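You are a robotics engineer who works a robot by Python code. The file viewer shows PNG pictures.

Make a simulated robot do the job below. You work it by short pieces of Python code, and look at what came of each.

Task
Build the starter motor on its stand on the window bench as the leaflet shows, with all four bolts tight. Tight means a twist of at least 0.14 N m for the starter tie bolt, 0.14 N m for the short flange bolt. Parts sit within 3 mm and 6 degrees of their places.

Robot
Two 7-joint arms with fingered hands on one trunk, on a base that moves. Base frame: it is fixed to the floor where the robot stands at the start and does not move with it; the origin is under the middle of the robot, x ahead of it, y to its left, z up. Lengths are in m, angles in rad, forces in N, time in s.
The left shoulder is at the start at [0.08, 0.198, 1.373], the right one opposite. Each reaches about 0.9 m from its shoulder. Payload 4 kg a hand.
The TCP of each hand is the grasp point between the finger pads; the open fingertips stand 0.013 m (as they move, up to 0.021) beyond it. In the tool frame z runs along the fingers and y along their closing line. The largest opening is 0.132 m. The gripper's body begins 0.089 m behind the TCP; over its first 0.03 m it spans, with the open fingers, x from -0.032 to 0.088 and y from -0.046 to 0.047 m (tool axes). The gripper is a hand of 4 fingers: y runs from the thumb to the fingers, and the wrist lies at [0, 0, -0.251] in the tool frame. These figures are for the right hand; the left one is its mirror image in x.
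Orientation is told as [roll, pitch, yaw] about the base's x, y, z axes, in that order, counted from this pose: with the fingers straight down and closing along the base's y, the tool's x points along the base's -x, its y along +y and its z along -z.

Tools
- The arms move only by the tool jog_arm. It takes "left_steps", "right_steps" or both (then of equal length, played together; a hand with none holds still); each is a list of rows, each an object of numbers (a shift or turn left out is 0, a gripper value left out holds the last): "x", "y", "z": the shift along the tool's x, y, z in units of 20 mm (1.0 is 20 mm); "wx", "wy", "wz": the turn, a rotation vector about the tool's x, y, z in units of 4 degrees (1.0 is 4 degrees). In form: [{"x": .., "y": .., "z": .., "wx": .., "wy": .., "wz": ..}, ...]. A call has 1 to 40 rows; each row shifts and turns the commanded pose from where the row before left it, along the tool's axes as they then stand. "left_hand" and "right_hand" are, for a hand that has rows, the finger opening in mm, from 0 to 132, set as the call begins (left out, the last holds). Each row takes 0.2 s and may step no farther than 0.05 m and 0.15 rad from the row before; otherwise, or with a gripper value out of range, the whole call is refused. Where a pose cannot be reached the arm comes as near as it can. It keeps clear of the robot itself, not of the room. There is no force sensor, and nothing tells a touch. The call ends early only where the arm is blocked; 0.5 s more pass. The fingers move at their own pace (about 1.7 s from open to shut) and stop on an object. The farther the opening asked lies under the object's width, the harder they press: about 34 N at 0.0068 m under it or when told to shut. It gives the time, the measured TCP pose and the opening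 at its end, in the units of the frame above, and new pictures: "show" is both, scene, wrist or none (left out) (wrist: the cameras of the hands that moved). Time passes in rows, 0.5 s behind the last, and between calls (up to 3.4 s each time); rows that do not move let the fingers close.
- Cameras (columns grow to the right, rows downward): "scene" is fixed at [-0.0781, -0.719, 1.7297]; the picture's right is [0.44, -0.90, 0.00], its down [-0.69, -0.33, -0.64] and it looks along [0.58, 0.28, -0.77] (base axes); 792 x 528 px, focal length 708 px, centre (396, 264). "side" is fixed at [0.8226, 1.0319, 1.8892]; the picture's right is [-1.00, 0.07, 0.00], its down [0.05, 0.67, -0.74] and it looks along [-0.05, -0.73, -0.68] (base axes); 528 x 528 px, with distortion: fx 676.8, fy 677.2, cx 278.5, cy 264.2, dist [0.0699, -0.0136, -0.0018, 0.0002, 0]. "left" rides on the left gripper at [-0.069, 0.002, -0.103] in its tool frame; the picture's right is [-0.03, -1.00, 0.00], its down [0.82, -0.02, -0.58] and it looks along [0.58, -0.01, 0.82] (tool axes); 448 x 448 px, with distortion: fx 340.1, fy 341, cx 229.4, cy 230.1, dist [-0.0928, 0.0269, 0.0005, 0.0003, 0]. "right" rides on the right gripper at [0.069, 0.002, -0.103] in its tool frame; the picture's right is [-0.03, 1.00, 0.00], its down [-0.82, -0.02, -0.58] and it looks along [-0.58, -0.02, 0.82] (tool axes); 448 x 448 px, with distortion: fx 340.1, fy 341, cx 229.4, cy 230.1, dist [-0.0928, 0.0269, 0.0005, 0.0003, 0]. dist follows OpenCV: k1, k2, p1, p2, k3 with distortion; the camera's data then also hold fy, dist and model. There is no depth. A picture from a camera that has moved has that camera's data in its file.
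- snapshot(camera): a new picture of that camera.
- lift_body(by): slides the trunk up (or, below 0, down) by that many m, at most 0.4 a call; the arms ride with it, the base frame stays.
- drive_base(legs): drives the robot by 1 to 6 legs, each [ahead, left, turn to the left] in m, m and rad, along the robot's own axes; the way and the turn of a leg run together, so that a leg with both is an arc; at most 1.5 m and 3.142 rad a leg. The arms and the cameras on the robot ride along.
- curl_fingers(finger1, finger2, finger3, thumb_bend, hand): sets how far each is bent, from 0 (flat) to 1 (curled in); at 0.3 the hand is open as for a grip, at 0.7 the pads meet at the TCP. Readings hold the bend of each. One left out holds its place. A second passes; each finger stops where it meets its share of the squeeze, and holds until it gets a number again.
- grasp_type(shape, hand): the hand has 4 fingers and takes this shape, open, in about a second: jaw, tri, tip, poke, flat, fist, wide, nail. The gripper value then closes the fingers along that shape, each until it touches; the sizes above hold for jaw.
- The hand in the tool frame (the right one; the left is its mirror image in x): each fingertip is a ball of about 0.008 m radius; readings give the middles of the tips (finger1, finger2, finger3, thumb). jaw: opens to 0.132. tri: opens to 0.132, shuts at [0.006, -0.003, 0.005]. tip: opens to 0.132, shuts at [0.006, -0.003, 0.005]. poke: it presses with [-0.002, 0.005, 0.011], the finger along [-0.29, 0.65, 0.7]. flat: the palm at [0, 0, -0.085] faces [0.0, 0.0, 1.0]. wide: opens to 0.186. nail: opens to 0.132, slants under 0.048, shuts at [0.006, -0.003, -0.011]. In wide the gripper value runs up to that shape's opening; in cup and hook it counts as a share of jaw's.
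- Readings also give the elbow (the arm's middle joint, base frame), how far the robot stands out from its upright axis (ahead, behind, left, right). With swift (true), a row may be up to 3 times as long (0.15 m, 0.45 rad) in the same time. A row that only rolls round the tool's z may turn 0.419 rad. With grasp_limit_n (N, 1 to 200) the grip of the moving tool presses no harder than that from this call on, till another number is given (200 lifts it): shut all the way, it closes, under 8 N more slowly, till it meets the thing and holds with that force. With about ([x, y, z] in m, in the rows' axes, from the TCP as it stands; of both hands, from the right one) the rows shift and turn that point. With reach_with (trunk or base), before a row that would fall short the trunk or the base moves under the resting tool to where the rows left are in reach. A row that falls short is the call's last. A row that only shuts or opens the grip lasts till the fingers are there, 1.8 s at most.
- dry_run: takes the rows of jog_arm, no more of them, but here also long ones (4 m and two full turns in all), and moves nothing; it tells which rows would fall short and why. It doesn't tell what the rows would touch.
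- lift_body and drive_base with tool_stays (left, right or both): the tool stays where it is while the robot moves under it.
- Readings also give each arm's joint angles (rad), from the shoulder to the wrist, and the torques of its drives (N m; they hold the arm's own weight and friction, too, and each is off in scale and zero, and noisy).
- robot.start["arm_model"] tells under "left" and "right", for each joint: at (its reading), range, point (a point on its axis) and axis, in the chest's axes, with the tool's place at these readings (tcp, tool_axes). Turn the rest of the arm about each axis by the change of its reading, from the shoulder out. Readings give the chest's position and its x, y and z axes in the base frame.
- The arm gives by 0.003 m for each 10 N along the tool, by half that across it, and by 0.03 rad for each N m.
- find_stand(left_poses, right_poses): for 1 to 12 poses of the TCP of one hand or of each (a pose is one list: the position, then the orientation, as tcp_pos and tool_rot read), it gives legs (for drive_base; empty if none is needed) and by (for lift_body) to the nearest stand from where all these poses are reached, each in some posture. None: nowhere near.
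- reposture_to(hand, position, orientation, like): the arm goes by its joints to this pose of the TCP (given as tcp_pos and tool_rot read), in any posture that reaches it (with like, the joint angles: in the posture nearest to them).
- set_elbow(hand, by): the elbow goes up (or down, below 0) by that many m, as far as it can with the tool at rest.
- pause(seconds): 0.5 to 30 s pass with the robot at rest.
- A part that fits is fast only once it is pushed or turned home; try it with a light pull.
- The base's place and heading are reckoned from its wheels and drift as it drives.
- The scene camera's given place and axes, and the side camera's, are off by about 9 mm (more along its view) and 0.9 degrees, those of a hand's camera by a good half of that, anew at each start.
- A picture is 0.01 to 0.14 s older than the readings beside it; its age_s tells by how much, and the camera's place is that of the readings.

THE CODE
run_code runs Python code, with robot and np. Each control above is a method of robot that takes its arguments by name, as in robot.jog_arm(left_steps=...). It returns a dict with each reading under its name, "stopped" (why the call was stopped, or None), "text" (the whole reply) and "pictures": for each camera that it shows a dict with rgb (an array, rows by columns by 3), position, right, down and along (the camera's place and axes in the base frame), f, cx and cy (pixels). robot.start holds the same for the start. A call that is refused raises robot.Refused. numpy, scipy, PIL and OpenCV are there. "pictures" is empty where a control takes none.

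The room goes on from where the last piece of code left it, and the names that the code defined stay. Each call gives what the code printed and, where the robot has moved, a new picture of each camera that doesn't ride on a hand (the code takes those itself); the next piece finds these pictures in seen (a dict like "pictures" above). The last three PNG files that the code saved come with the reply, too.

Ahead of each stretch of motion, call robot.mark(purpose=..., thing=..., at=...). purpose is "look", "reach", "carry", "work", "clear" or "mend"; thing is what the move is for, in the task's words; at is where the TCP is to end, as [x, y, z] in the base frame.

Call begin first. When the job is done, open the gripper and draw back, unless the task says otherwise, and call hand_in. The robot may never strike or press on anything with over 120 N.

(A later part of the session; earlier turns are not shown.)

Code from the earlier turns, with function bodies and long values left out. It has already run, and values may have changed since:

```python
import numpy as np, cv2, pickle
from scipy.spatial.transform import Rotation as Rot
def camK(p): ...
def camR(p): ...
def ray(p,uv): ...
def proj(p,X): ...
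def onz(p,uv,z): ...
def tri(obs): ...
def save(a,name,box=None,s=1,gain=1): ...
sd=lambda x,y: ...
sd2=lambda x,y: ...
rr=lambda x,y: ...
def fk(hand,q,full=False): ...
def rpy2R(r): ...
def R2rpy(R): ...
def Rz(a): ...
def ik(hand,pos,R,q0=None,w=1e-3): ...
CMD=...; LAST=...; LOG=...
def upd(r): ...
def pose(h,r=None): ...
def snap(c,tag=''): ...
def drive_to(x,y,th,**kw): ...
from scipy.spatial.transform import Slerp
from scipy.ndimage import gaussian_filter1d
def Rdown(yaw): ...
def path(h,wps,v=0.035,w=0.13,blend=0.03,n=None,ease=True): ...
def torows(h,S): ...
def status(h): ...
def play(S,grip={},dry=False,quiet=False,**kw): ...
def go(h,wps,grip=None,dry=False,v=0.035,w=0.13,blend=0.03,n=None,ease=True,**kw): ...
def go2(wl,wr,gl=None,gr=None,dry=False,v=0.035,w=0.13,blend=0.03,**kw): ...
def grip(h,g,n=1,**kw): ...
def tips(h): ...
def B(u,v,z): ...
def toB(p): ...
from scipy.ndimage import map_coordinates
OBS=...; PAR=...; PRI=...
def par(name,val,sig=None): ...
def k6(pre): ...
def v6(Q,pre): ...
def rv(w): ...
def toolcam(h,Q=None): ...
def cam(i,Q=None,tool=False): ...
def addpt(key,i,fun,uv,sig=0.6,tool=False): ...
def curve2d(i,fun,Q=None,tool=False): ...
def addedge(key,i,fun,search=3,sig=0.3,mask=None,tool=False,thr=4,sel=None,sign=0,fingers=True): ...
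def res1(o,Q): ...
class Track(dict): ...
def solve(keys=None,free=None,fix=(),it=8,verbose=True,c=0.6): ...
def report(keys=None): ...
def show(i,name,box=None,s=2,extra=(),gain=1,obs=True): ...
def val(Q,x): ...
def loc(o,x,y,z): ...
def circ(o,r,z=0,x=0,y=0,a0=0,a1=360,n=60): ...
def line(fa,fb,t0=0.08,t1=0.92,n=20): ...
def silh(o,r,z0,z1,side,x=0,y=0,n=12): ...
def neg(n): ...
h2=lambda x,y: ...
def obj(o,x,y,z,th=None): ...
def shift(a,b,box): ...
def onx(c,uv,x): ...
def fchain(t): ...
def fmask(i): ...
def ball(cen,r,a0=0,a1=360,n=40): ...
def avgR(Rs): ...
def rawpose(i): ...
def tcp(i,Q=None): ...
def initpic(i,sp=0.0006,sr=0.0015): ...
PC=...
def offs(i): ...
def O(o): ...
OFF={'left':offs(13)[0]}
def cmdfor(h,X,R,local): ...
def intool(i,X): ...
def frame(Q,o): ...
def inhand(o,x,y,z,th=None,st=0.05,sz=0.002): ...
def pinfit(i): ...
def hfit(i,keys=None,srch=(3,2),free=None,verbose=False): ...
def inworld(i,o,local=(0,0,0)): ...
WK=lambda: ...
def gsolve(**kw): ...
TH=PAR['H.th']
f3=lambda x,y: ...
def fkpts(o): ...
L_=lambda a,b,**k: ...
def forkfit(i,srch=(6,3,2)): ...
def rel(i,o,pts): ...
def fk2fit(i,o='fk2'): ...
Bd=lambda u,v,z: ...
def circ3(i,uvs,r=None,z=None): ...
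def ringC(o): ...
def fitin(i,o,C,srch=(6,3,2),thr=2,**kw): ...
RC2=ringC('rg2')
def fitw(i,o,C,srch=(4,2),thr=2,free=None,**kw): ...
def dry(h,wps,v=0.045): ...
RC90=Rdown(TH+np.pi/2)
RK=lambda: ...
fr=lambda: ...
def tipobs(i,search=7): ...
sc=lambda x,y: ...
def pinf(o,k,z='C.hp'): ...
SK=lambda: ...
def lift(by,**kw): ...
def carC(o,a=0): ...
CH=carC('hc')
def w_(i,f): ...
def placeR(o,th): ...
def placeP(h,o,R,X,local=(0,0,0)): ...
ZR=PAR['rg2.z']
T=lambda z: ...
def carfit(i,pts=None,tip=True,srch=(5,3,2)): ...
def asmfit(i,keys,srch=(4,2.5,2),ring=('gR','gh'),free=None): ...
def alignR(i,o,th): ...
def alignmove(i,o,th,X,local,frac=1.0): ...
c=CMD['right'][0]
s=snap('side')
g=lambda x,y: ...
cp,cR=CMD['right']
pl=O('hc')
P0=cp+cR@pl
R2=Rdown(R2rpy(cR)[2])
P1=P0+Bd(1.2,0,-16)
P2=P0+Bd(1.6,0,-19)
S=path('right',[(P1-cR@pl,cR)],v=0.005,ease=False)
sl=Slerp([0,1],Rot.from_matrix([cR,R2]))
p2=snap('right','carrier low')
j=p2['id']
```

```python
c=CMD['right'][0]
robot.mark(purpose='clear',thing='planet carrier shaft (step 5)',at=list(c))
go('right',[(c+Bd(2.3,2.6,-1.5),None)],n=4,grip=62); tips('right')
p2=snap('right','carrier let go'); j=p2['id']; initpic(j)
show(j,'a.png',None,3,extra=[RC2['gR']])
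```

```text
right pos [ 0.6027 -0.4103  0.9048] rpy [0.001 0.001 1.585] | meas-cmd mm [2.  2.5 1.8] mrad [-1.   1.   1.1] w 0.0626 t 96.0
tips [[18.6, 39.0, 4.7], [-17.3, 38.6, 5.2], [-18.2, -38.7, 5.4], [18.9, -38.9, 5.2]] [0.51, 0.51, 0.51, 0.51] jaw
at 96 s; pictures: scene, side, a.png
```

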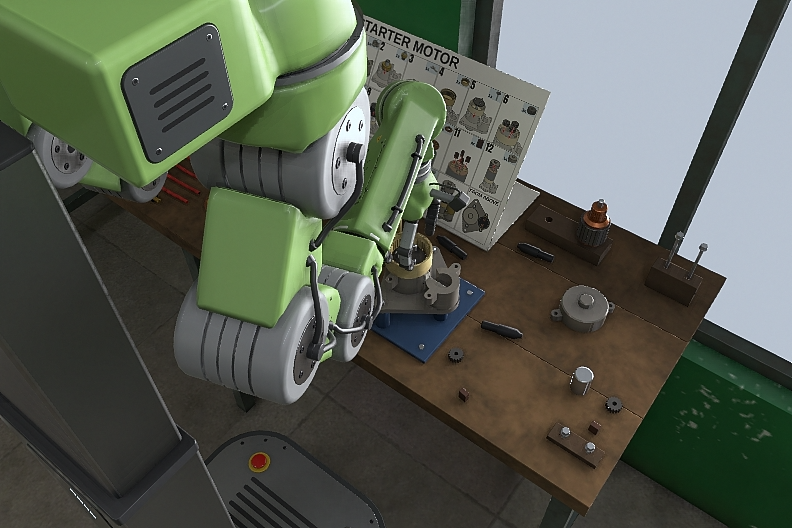

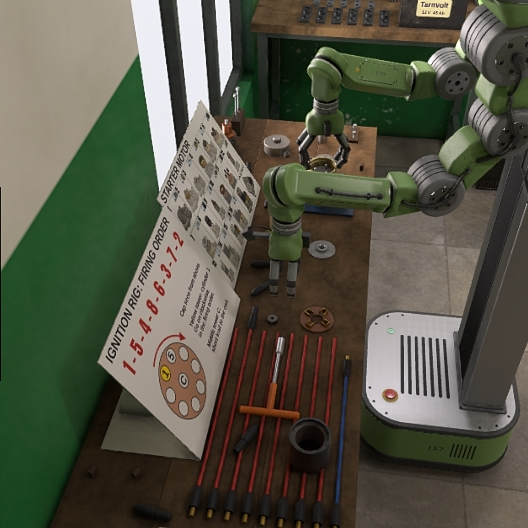

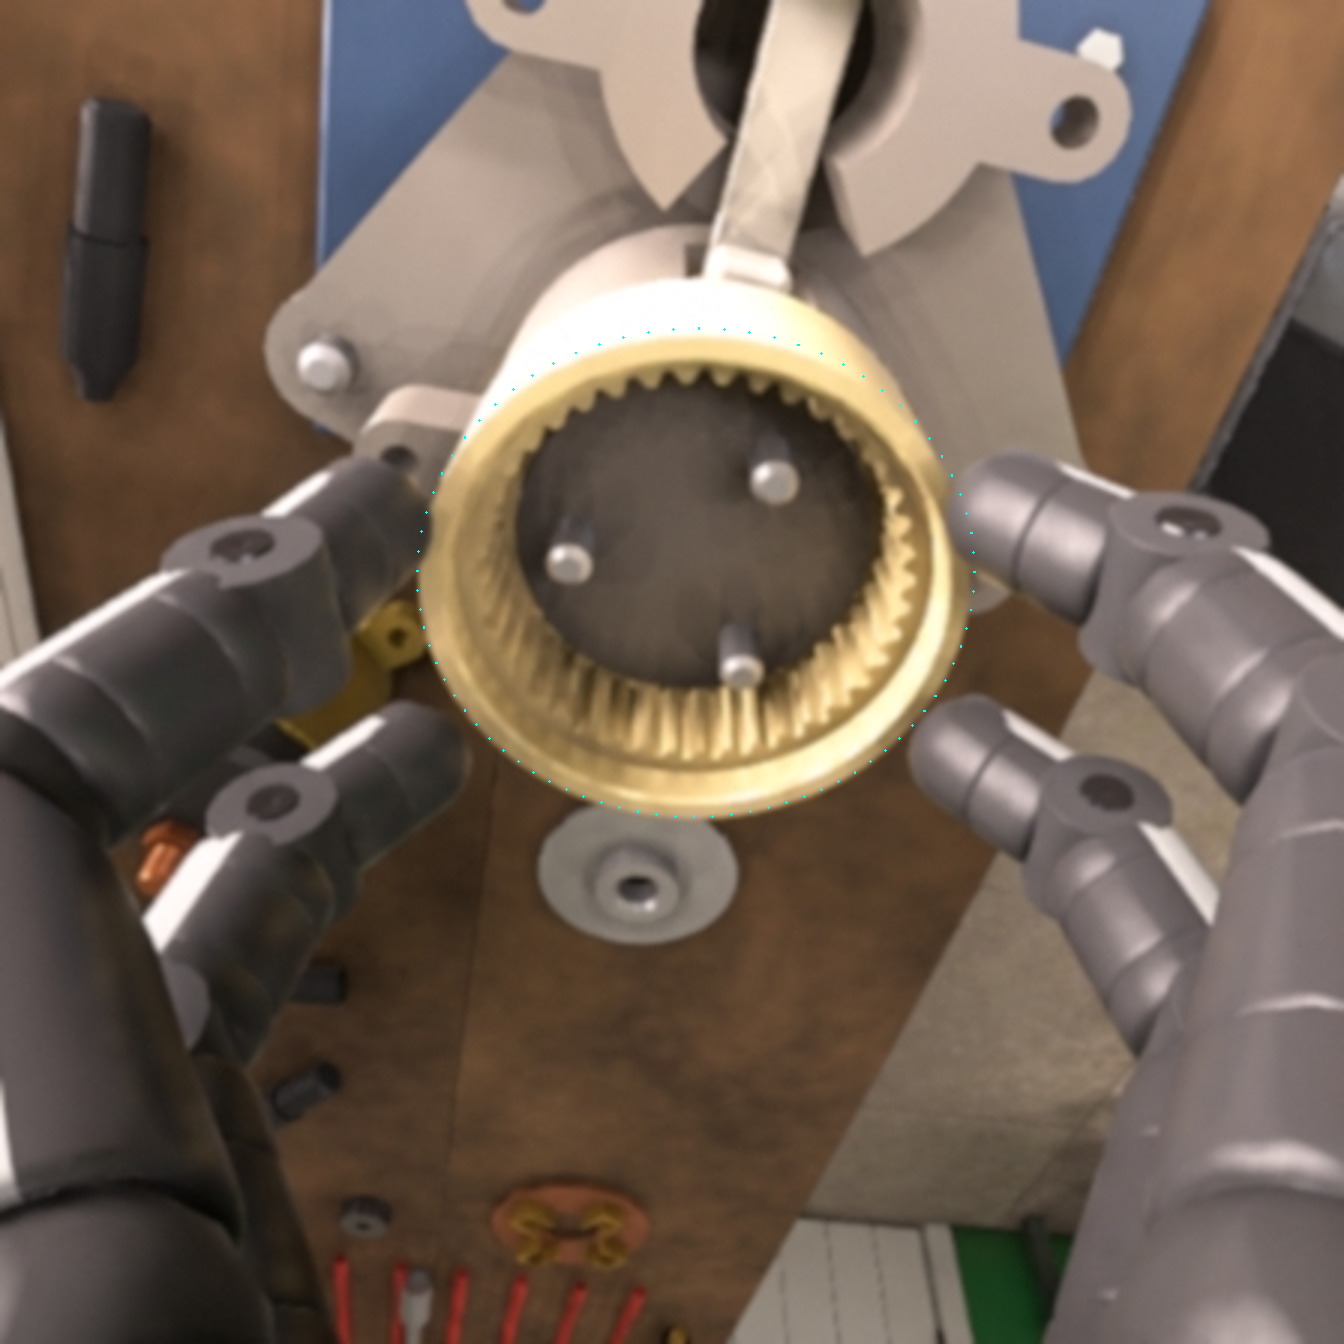

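```python
RSEL=False
asmfit(j,['sN','esN','lsN1','lsN-1','r4','lsF1','eF'],ring=(),srch=(6,3,2))
addedge('cvR',j,PC['cvR'],search=4); solve([k for k in OBS if k[1]==j],free=['p%d'%j],verbose=False)
obj('rg3',*O('rg2')); RC3=ringC('rg3'); PRI['rg3.z']=(ZR,0.0002)
fitw(j,'rg3',{'gR':RC3['gR']}); print('ring',(toB(O('rg3'))-[0,0,PAR['H.z']])*1000)
obj('c2',PAR['H.x'],PAR['H.y'],PAR['H.z']+0.0065,TH)
for k,uv in enumerate([(570,564),(741,669),(774,482)]): addpt('c2q%d'%k,j,pinf('c2',k,0.0118),f3(*uv),sig=1)
solve([k for k in OBS if k[1]==j and k[0][:3]=='c2q'],free=['c2'])
C2=carC('c2'); fitw(j,'c2',{k:C2[k] for k in('p0','p1','p2')},srch=(2,2))
print('carrier',(toB(O('c2'))-[0,0,PAR['H.z']])*1000,np.degrees(PAR['c2.th']-TH))
show(j,'a.png',(130,90,340,290),6,extra=[circ('c2','C.R'),circ('rg3',0.029,-0.007),circ('rg3',0.0345,-0.006)])
# planet L
i=44; initpic(i); X=onz(cam(i),((441+.5)/2.5-.5,(200+.5)/2.5-.5),0.7703); obj('qL',*X); print(toB(X))
show(44,'b.png',(140,45,215,115),12,extra=[circ('qL',0.0125),circ('qL',0.0105),circ('qL',0.0035,n=20)],gain=1.5)
```

```text
sN@65:0.10/14 esN@65:0.20/12 lsN1@65:0.18/6 lsN-1@65:0.19/6 r4@65:0.04/8 lsF1@65:0.20/6 eF@65:0.26/3
pic corr [-0.0978 -1.4955  0.581  -0.4242  0.2757  0.7596] off [1.3926 0.2009 2.9308] [-1.2485  0.0805  2.8812]
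rg3.x=601.24(0.07) rg3.y=-411.63(0.08) rg3.z=891.01(0.11)
rg3gR@65:0.18/63
ring [ 0.3062  0.1933 28.7426]
c2.th=-105.61(14.80) c2.x=601.07(0.26) c2.y=-410.71(1.08) c2.z=866.70(1.99)
c2.th=-109.64(1.91) c2.x=601.08(0.03) c2.y=-411.55(0.15) c2.z=869.20(0.26)
c2.th=-109.98(1.89) c2.x=601.10(0.03) c2.y=-411.56(0.15) c2.z=869.30(0.25)
c2p0@65:0.24/12 c2p1@65:0.13/12 c2p2@65:0.19/12
carrier [0.1558 0.2304 7.0343] 5.331881402956266
[0.071  0.4385 0.7703]
at 96 s; pictures: a.png, b.png
```

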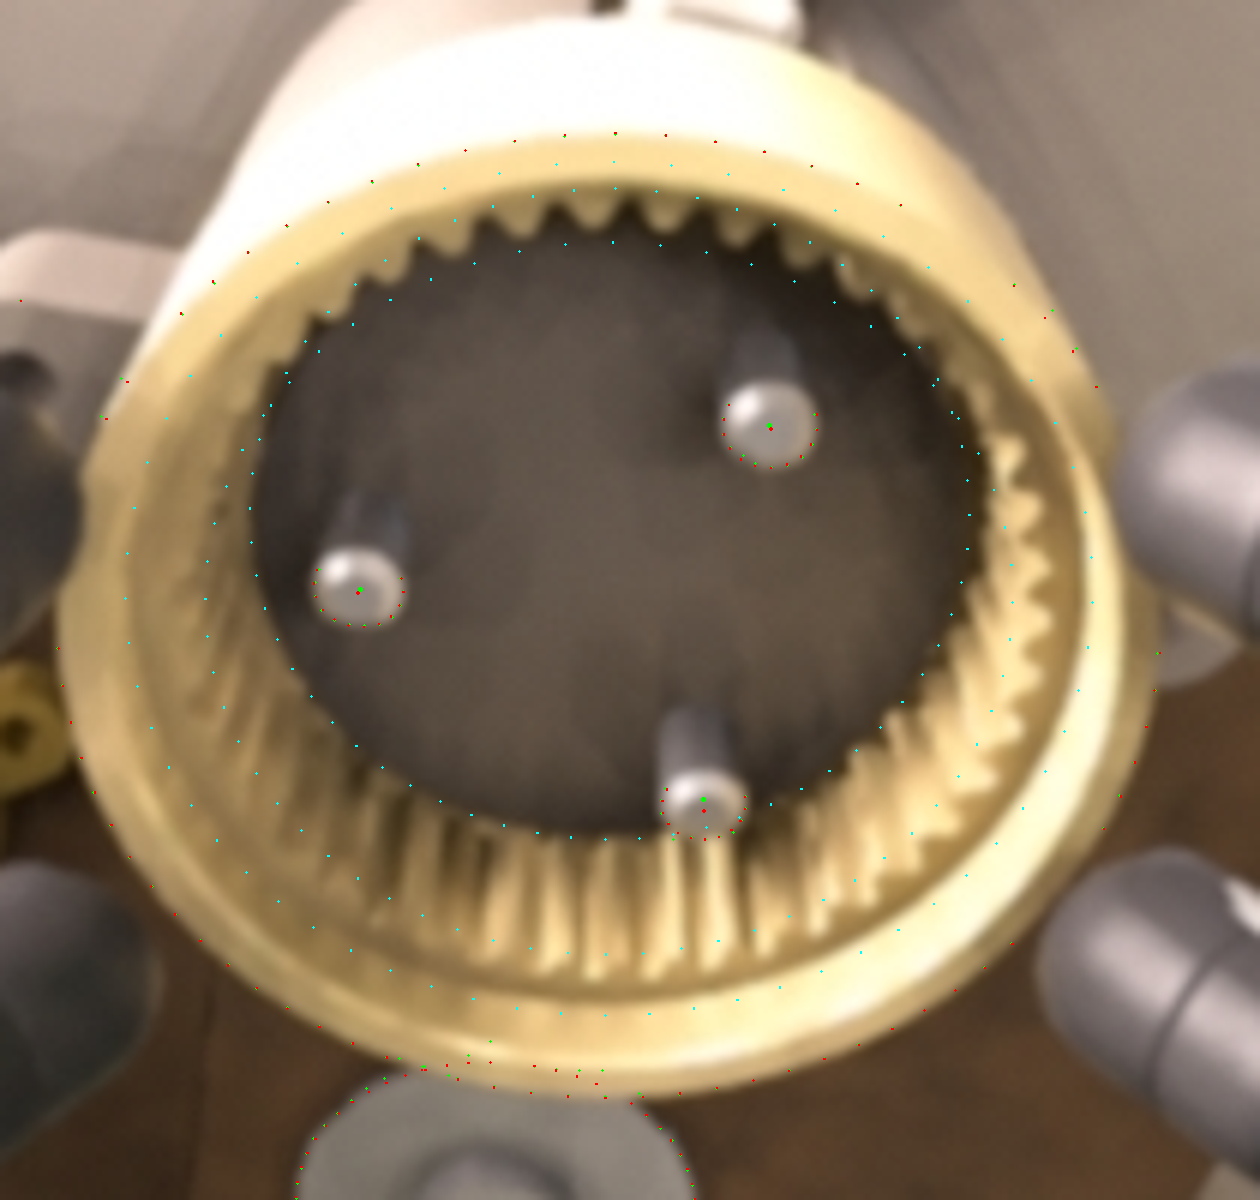

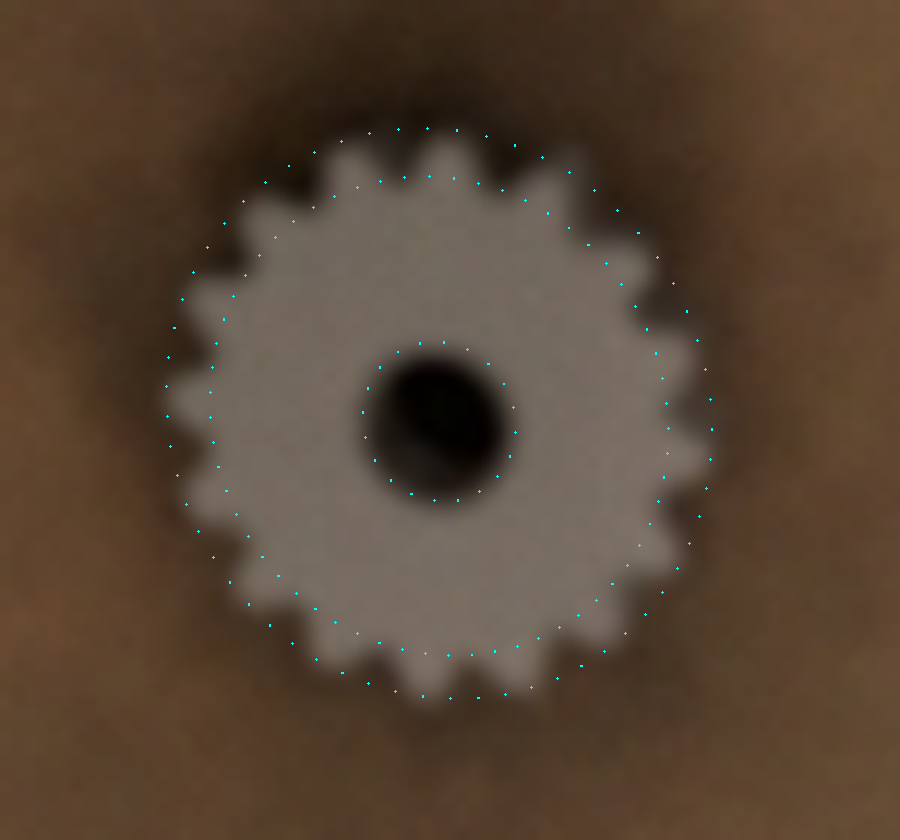

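```python
def gear(o,n=192,z=0):
    a=np.linspace(0,2*np.pi,n,endpoint=False); w=np.clip(1.15*np.cos(16*a),-1,1)
    def f(Q):
        p,R=frame(Q,o); r=Q['Q.rm']+Q['Q.ra']*w
        return p+np.c_[r*np.cos(a),r*np.sin(a),np.full(n,z)]@R.T
    return f
par('Q.rm',0.0114); par('Q.ra',0.001); par('Q.rh',0.0034)
def gearfit(i,o,tool=False,free=None,srch=(2,1.5),first=5):
    hc=circ(o,'Q.rh',n=20)
    if o+'.th' not in PAR: par(o+'.th',0)
    if first:
        addedge(o+'h',i,hc,search=first,tool=tool,fingers=False,thr=2); solve([(o+'h',i)],free=[o+'.x',o+'.y'],verbose=False)
        uv=curve2d(i,circ(o,'Q.rm',n=192),None,tool); im=LOG[i]['rgb'].astype(float); im=im[:,:,2]
        v=map_coordinates(im,[uv[:,1],uv[:,0]],order=1); ok=~fmask(i)[np.clip(uv[:,1].round().astype(int),0,447),np.clip(uv[:,0].round().astype(int),0,447)]
        v=(v-gaussian_filter1d(v,8,mode='wrap'))*ok; z=(v*np.exp(16j*np.linspace(0,2*np.pi,192,endpoint=False))).sum()
        PAR[o+'.th']+=np.angle(z)/16
    for s in srch:
        addedge(o+'h',i,hc,search=s+0.5,tool=tool,fingers=False,thr=2); addedge(o+'g',i,gear(o),search=s,tool=tool,thr=1.5)
        solve([(o+'h',i),(o+'g',i)],free=free or [o],verbose=s==srch[-1])
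    report([(o+'h',i),(o+'g',i)])
PRI['qL.z']=(0.7703,0.0002); gearfit(44,'qL',free=['qL','Q'])
X=onz(cam(45),f3(1057,387),0.7703); obj('q1',*X); PRI['q1.z']=(0.7703,0.0002); print(toB(X))
OFF['right']=np.array([0.0014,0.0004,0.0026]); OFF['left']=offs(44)[0]; print(OFF)
RL=Rdown(TH)
tl=cmdfor('left',O('qL')+[0,0,0.012],RL,[-0.020,0,0.005]); tr=cmdfor('right',O('q1')+[0,0,0.012],RC90,[-0.020,0,0.005])
robot.mark(purpose='reach',thing='planet gears (step 6)',at=list(tr-[0,0,0.014]))
c=CMD['right'][0]
wr=[(c+[0,0,0.02],None),(B(-0.02,-0.16,0.915),RC90),(tr+[0,0,0.04],RC90),(tr,RC90)]
dry('right',wr)
go2([(tl+[0,0,0.01],RL),(tl,RL)],wr,gl=32,gr=32,v=0.028); tips('left'); tips('right')
pl=snap('left','qL pre'); pr=snap('right','q1 pre'); initpic(pl['id']); initpic(pr['id'])
show(pl['id'],'a.png',None,2.5,extra=[gear('qL')]); par('q1.th',0); show(pr['id'],'b.png',None,2.5,extra=[gear('q1')])
```

```text
Q.ra=0.70(0.07) Q.rh=3.21(0.05) Q.rm=11.49(0.06) qL.th=93.09(7.58) qL.x=758.59(0.06) qL.y=3.65(0.06) qL.z=770.30(0.20)
qLh@44:0.10/20 qLg@44:0.19/192
[-0.0467 -0.1329  0.7703]
{'left': array([0.    , 0.0007, 0.0019]), 'right': array([0.0014, 0.0004, 0.0026])}
8 every row is in reach
STOPPED stopped in row 9 (right hand): the arm was blocked (arm near the robot's body); the commanded pose is now the measured one
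t: 98.6
left_tcp_pos: [0.7322, -0.006, 0.8309]
left_tool_rot: [-0.001, -0.001, -0.203]
left_grip_width: 0.0313
left_shape: tip
left_bend: [0.6, 0.6, 0.6, 0.61]
left_fingertips: [[-0.0175, 0.0236, 0.0043], [0.0189, 0.0234, 0.005], [0.0177, -0.0242, 0.0068], [-0.019, -0.0241, 0.0057]]
left_joint angles: [0.351, -0.227, 0.726, 1.229, 2.402, 2.138, -2.663]
left_joint torques: [-0.6, 7.44, 11.48, 5.88, 0.05, -0.02, -0.04]
left_elbow: [0.4299, -0.0484, 1.0705]
right_tcp_pos: [0.5616, -0.5244, 0.9187]
right_tool_rot: [-0.001, -0.009, 1.425]
right_grip_width: 0.031
right_shape: jaw
right_bend: [0.61, 0.61, 0.61, 0.61]
right_fingertips: [[0.0173, 0.0237, 0.0053], [-0.018, 0.0233, 0.0053], [-0.0186, -0.024, 0.0054], [0.0184, -0.0251, 0.0045]]
right_joint angles: [0.065, -0.726, 1.182, 1.45, 2.204, 2.45, -1.058]
right_joint torques: [-0.37, 5.22, 9.25, 6.44, 0.2, 0.03, 0.12]
right_elbow: [0.2688, -0.4481, 1.1057]
left joints allow a turn about the tool's z of: [0.349, -5.76]
right joints allow a turn about the tool's z of: [4.363, -2.094]
trunk travel left (down, up): [-0.774, 0.066]
robot x, y, heading: [0.239, -0.2429, -0.202]
stands out: [0.534, 0.275, 0.391, 0.31]
chest position: [0.2377, -0.2395, 1.3649]
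chest axes: [[0.9801, -0.1984, -0.0013], [0.1984, 0.9801, -0.0005], [0.0014, 0.0002, 1.0]]
stopped in row 9 (right hand): the arm was blocked (arm near the robot's body); the commanded pose is now the measured one
left pos [ 0.7322 -0.006   0.8309] rpy [-0.001 -0.001 -0.203] | meas-cmd mm [ -6.8 -13.   45.5] mrad [-1.2 -0.8  0. ] w 0.0313 t 98.6
right pos [ 0.5616 -0.5244  0.9187] rpy [-0.001 -0.009  1.425] | meas-cmd mm [ 38.6  28.1 134. ] mrad [ 8.7 -2.5 57.2] w 0.031 t 98.6
tips [[-17.5, 23.6, 4.3], [18.9, 23.4, 5.0], [17.7, -24.2, 6.8], [-19.0, -24.1, 5.7]] [0.6, 0.6, 0.6, 0.61] tip
tips [[17.3, 23.7, 5.3], [-18.0, 23.3, 5.3], [-18.6, -24.0, 5.4], [18.4, -25.1, 4.5]] [0.61, 0.61, 0.61, 0.61] jaw
at 99 s; pictures: scene, side, a.png, b.png
```

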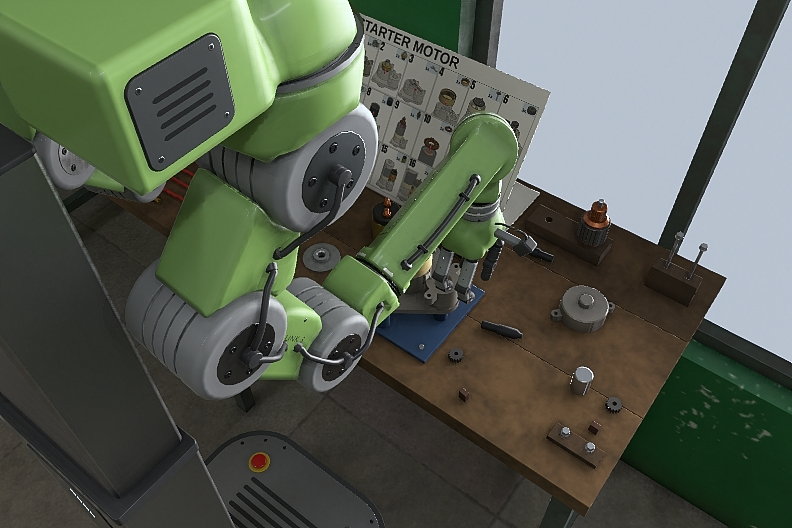

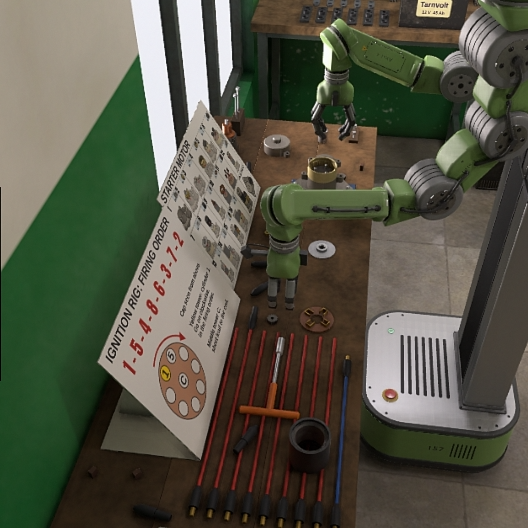

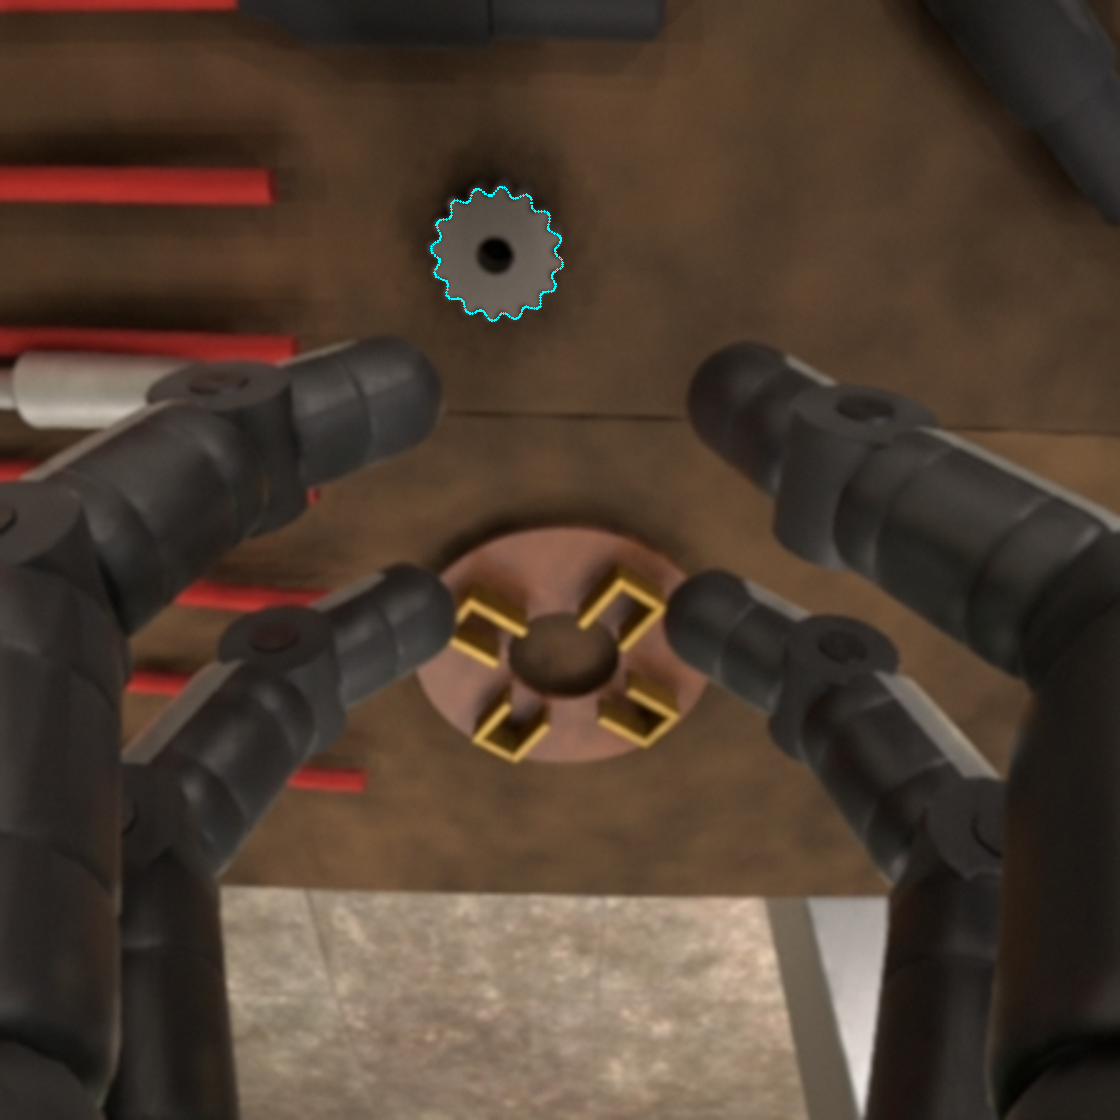

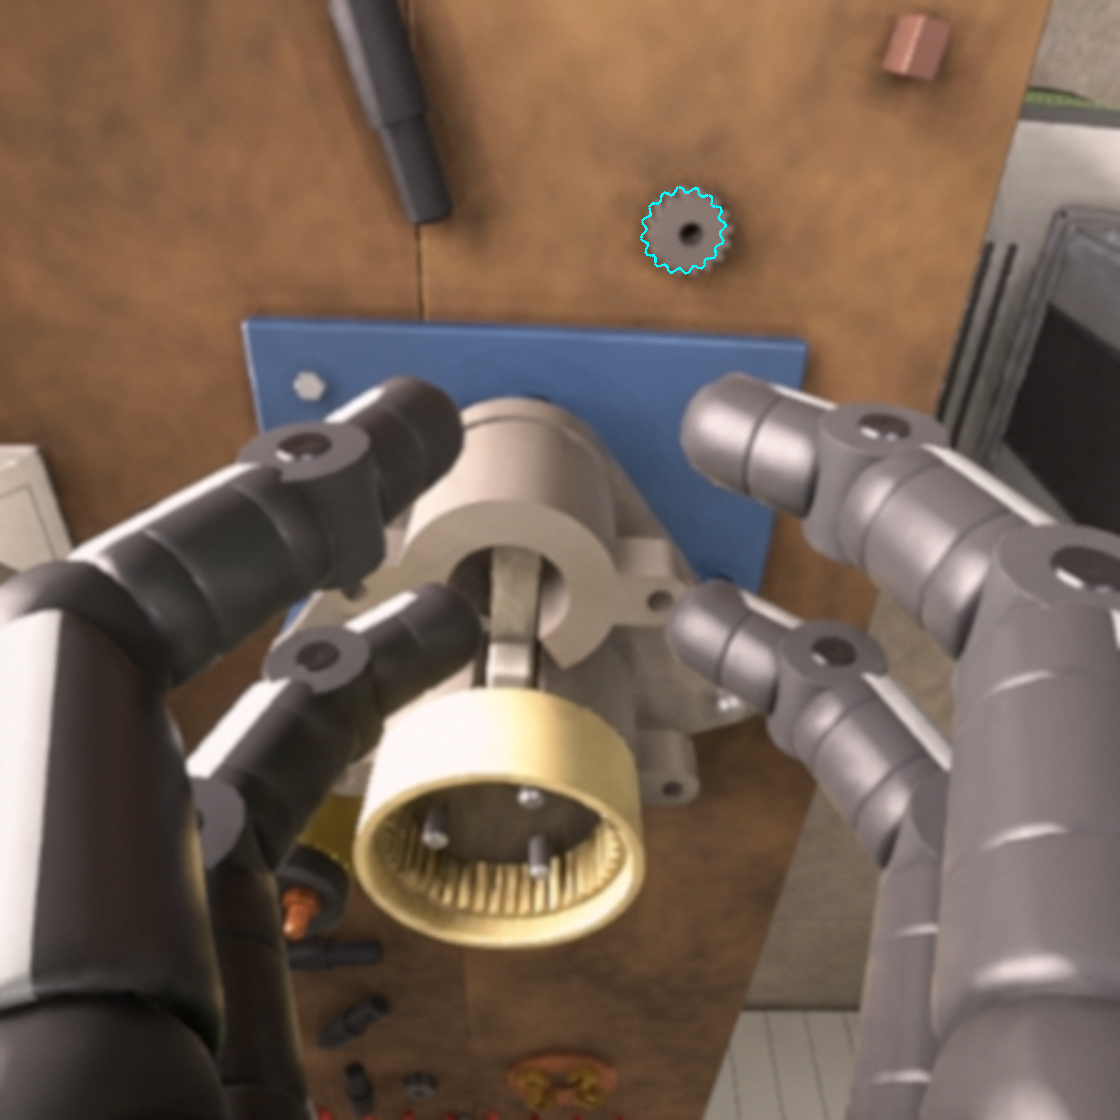

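```python
_play=play
def play(S,grip={},dry=False,quiet=False,**kw):
    r=_play(S,grip,dry,quiet,**kw)
    if not dry and r['stopped']:
        for h in S: CMD[h]=list(pose(h)); OFF[h]=np.zeros(3)
    return r
for h,p_ in (('left',pl),('right',pr)):
    CMD[h]=list(rawpose(p_['id'])); OFF[h]=np.zeros(3); p_['cmd']=tuple(CMD[h])
def dry(h,wps,v=0.028,**kw):
    S=path(h,wps,v=v,**kw); r=robot.dry_run(**{h+'_steps':torows(h,S)}); print(len(S),r['text'].split('\n')[0][:420]); return r
gearfit(pr['id'],'q1'); print(toB(O('q1')), toB(CMD['right'][0]))
tr=cmdfor('right',O('q1')+[0,0,0.012],RC90,[-0.020,0,0.005])
dry('right',[(B(-0.005,-0.16,0.89),RC90),(B(-0.02,-0.16,0.83),RC90),(tr+[0,0,0.015],RC90),(tr,RC90)])
dry('right',[(B(-0.01,-0.16,0.90),RC90),(tr+[0,0,0.04],RC90),(tr-[0,0,0.014],RC90)])
```

```text
q1.th=-0.95(11.64) q1.x=526.33(0.07) q1.y=-531.22(0.09) q1.z=770.27(0.20)
q1h@67:0.22/20 q1g@67:0.41/160
[-0.0489 -0.132   0.7703] [-0.0158 -0.1192  0.9192]
8 every row is in reach
9 every row is in reach
at 99 s; pictures: scene, side
```

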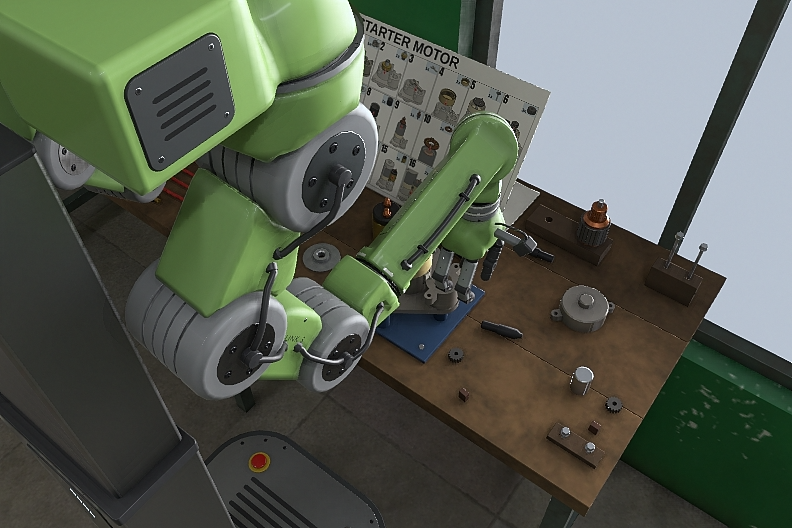

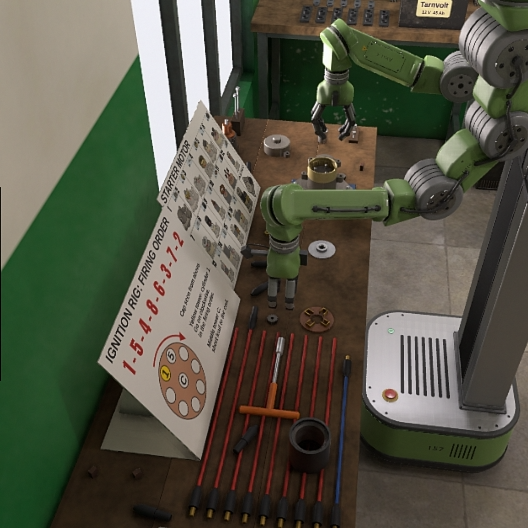

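```python
gearfit(pl['id'],'qL',free=['qL.x','qL.y','qL.th'])
tl=cmdfor('left',O('qL')+[0,0,0.012],RL,[-0.020,0,0.005])
go2([(tl+[0,0,0.015],RL),(tl,RL)],[(B(-0.002,-0.16,0.885),RC90),(B(-0.018,-0.16,0.825),RC90),(tr+[0,0,0.012],RC90),(tr,RC90)],v=0.022,blend=0.02)
print(LAST['right_joint angles'],LAST['chest position'])
pl=snap('left','qL pre'); pr=snap('right','q1 pre'); initpic(pl['id']); initpic(pr['id'])
gearfit(pl['id'],'qL',free=['qL.x','qL.y','qL.th'],first=8); gearfit(pr['id'],'q1',free=['q1.x','q1.y','q1.th'],first=8)
print(intool(pl['id'],O('qL'))*1000,intool(pr['id'],O('q1'))*1000)
show(pl['id'],'a.png',(100,80,360,320),4); show(pr['id'],'b.png',(100,80,360,320),4)
```

```text
qL.th=92.86(6.66) qL.x=758.70(0.04) qL.y=3.96(0.04)
qLh@66:0.22/20 qLg@66:0.21/192
left pos [0.7373 0.0072 0.785 ] rpy [-0.001  0.001 -0.203] | meas-cmd mm [-1.8 -0.8 -2.3] mrad [-0.8  1.2  0. ] w 0.0313 t 101.2
right pos [ 0.524 -0.55   0.786] rpy [0.001 0.001 1.365] | meas-cmd mm [ 1.7  0.8 -1.3] mrad [-0.8  1.2 -2.8] w 0.0311 t 101.2
[0.185, -0.623, 0.768, 1.433, 2.524, 1.916, -0.798] [0.2382, -0.2401, 1.371]
qL.th=91.89(5.35) qL.x=757.53(0.04) qL.y=3.93(0.04)
qLh@68:0.58/20 qLg@68:0.29/192
q1.th=1.45(8.52) q1.x=526.84(0.05) q1.y=-532.45(0.05)
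q1h@69:0.10/20 q1g@69:0.75/179
[-20.1171   0.8349  15.5593] [-18.4363   1.6062  15.7384]
at 101 s; pictures: scene, side, a.png, b.png
```

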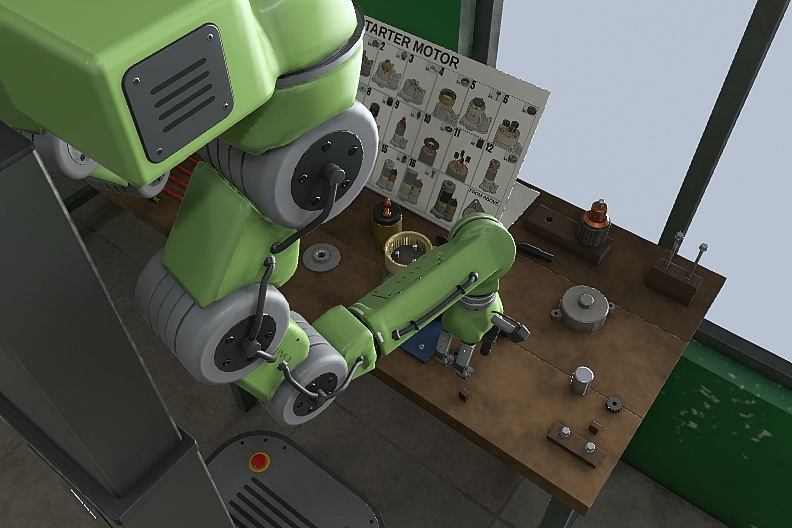

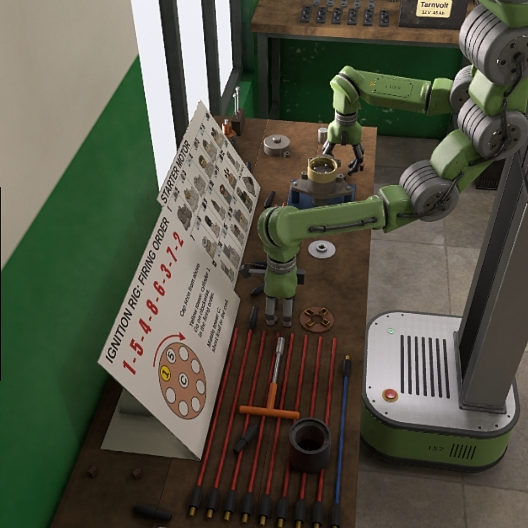

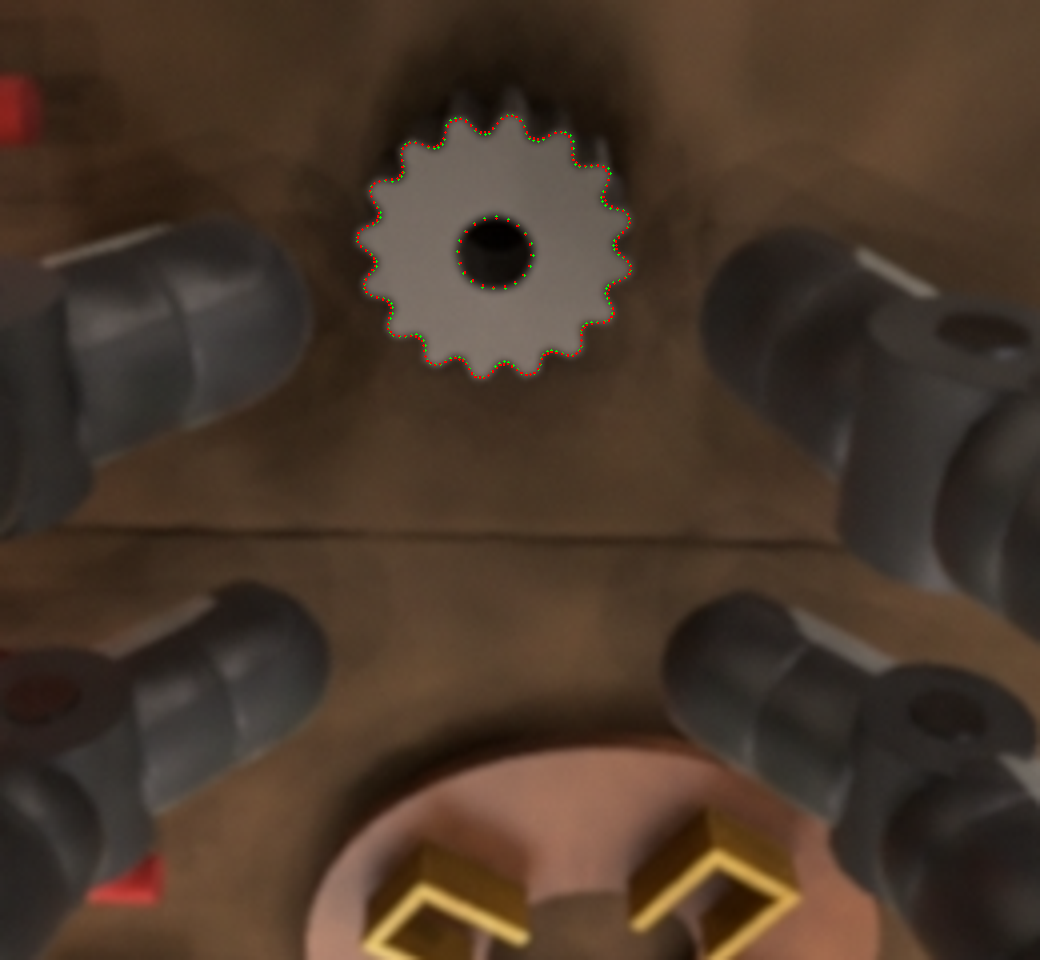

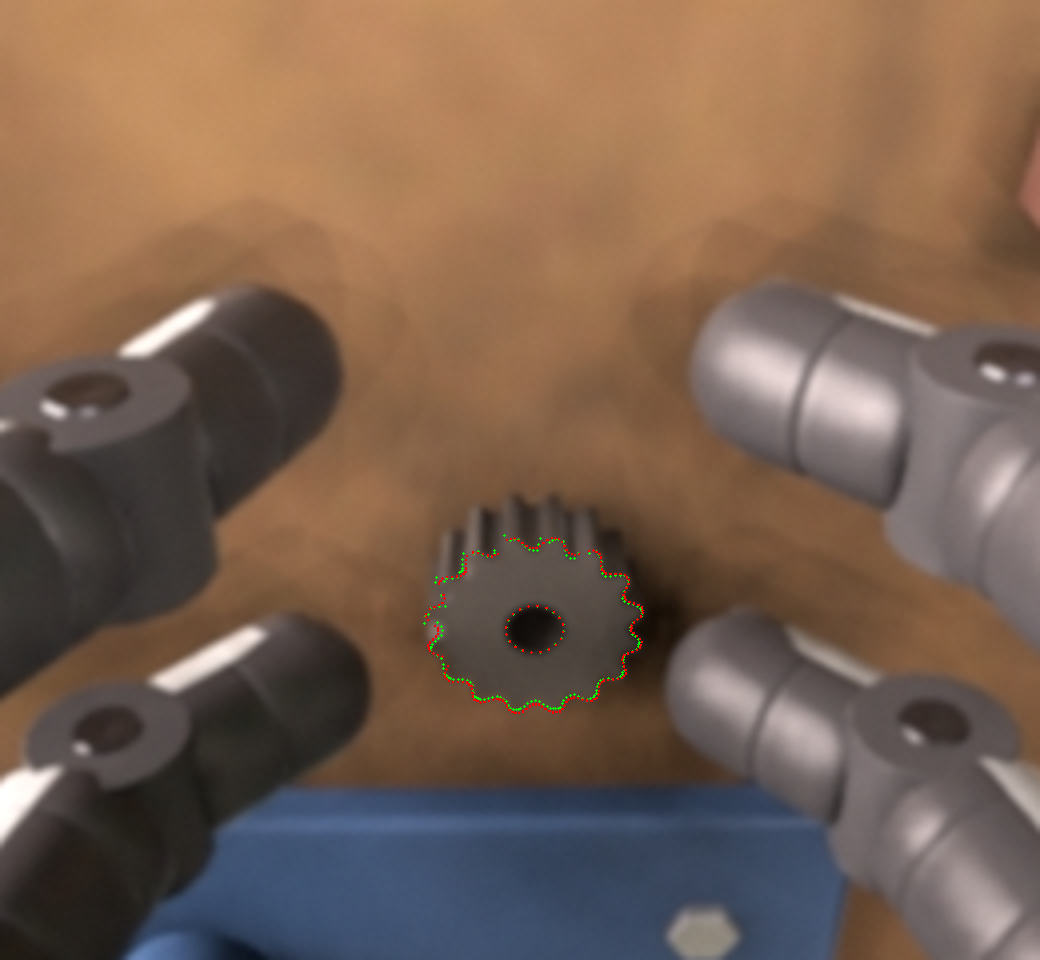

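```python
par('Q.h',0.01)
g_=gear('q1'); 
def gearb(o):
    f=gear(o)
    return lambda Q: f(Q)-np.array([0,0,Q['Q.h']])
addedge('q1b',pr['id'],gearb('q1'),search=3,sel=lambda uv: uv[:,1]<uv[:,1].min()+5,thr=2); solve([('q1b',pr['id'])],free=['Q.h'])
W={}
for h,p_,o in (('left',pl,'qL'),('right',pr,'q1')):
    e=intool(p_['id'],O(o)); c,R=CMD[h]; d=e-np.array([-0.0198,0,0.0031])
    W[h]=[(c+R@(d*[1,1,0.3]),None),(c+R@d,None)]
go2(W['left'],W['right'],v=0.005,blend=0.002)
play({h:[tuple(CMD[h])]*4 for h in W},{'left':0,'right':0},grasp_limit_n=6); tips('left'); tips('right')
pl=snap('left','qL held'); pr=snap('right','q1 held')
show(pl['id'],'a.png',(100,80,360,320),4); show(pr['id'],'b.png',(100,80,360,320),4)
```

```text
Q.h=9.35(0.10)
left pos [0.7391 0.0074 0.7748] rpy [-0.001  0.001 -0.203] | meas-cmd mm [-0.5 -1.3 -0. ] mrad [-0.8  1.2  0. ] w 0.0313 t 102.6
right pos [ 0.523  -0.5497  0.775 ] rpy [0.    0.001 1.365] | meas-cmd mm [2.5 2.1 0.4] mrad [-1.   0.2 -2.8] w 0.0311 t 102.6
left pos [0.739  0.0074 0.7743] rpy [-0.001  0.001 -0.203] | meas-cmd mm [-0.6 -1.3 -0.5] mrad [-0.8  1.2  0. ] w 0.0107 t 104.5
right pos [ 0.523  -0.5494  0.7748] rpy [0.001 0.001 1.365] | meas-cmd mm [2.5 2.4 0.2] mrad [-0.8  1.2 -2.8] w 0.0033 t 104.5
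tips [[-17.7, 18.4, 4.6], [17.8, 6.3, 3.4], [17.7, -5.8, 3.1], [-19.8, -15.1, 5.5]] [0.64, 0.71, 0.71, 0.66] tip
tips [[17.7, 8.0, 5.2], [-18.5, 16.6, 4.9], [-17.9, -15.3, 4.8], [19.0, -4.3, 5.4]] [0.7, 0.65, 0.65, 0.7] jaw
at 104 s; pictures: scene, side, a.png, b.png
```

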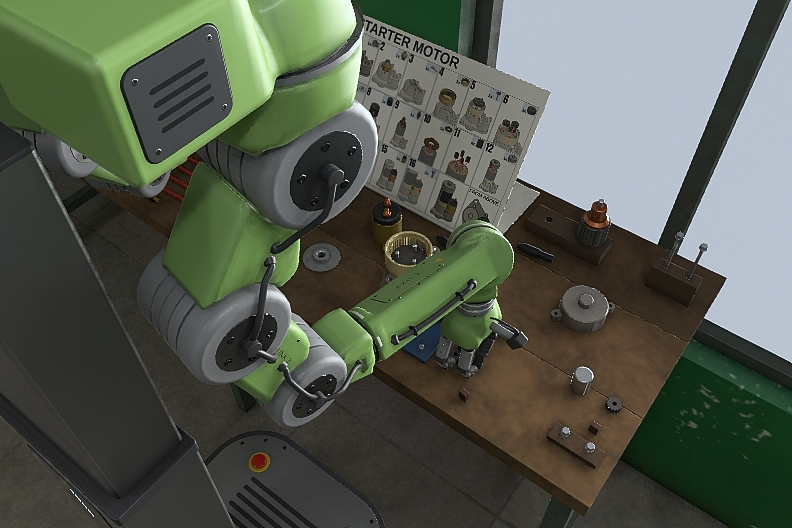

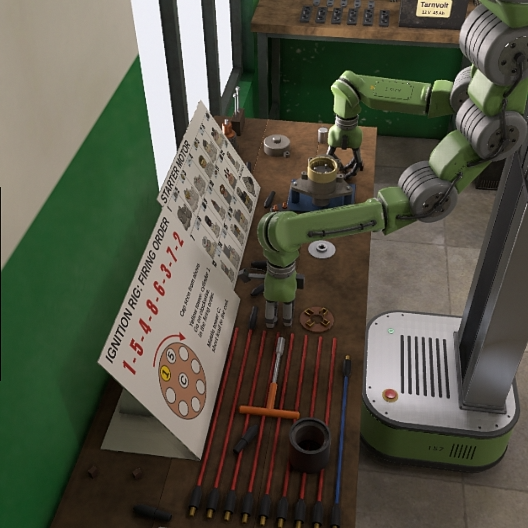

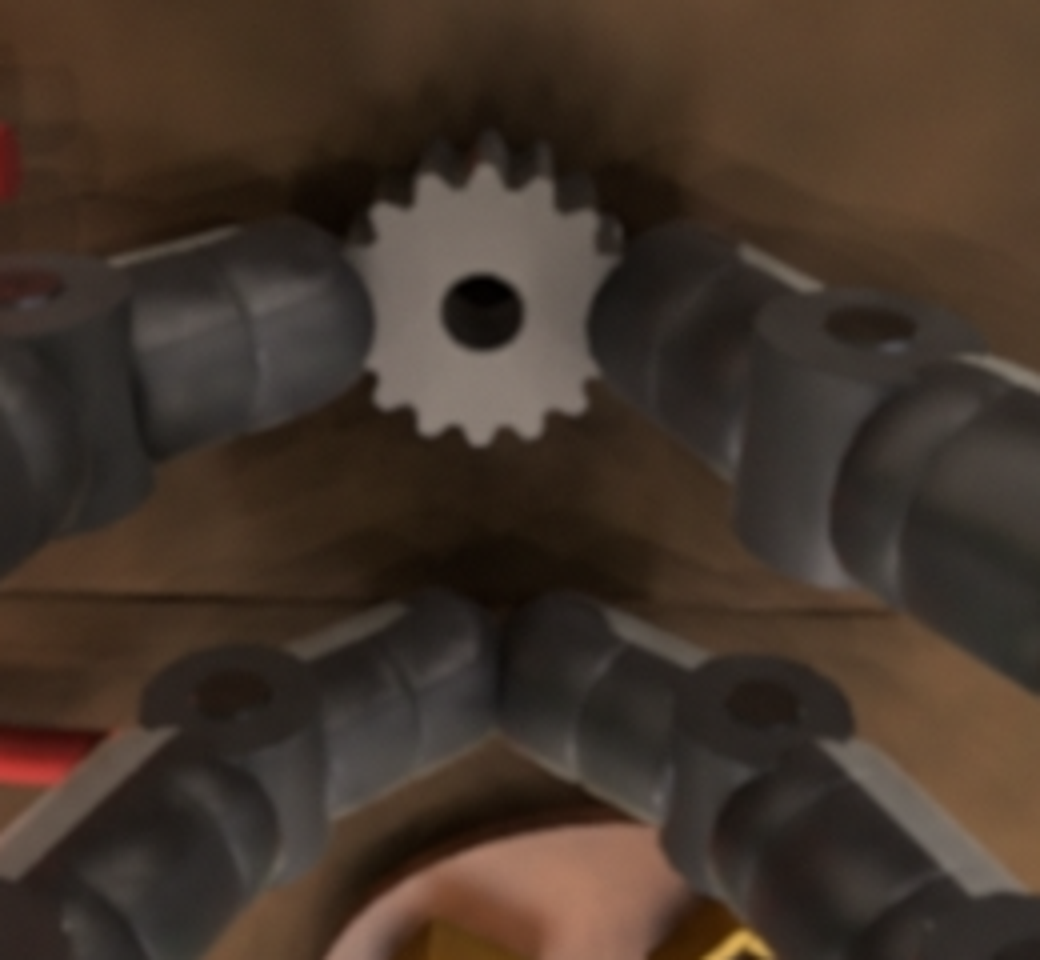

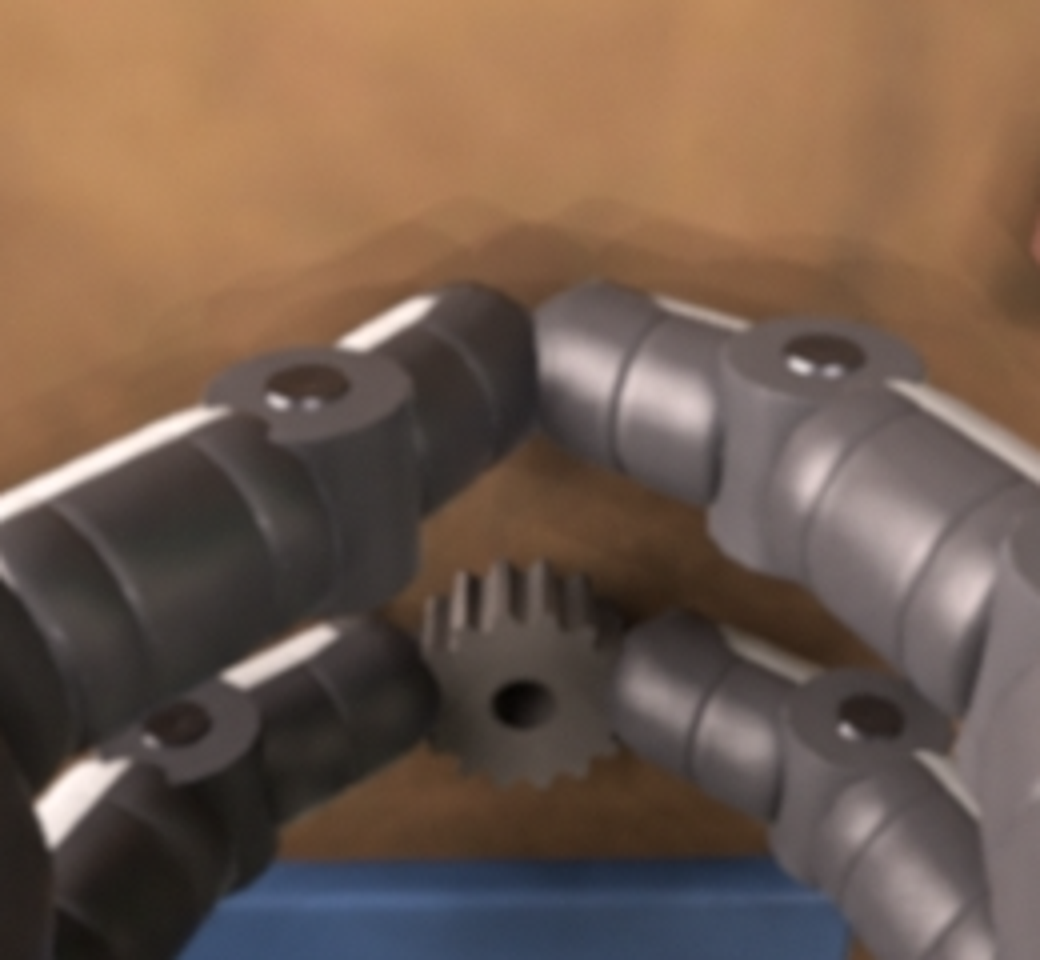

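```python
import glob
print(sorted(glob.glob('*.png')))
s=snap('scene'); save(s['rgb'],'a.png',s=1.5)
show(70,'b.png',s=2); show(71,'c.png',s=2)
```

```text
['a.png', 'b.png', 'c.png']
at 104 s; pictures: a.png, b.png, c.png
```

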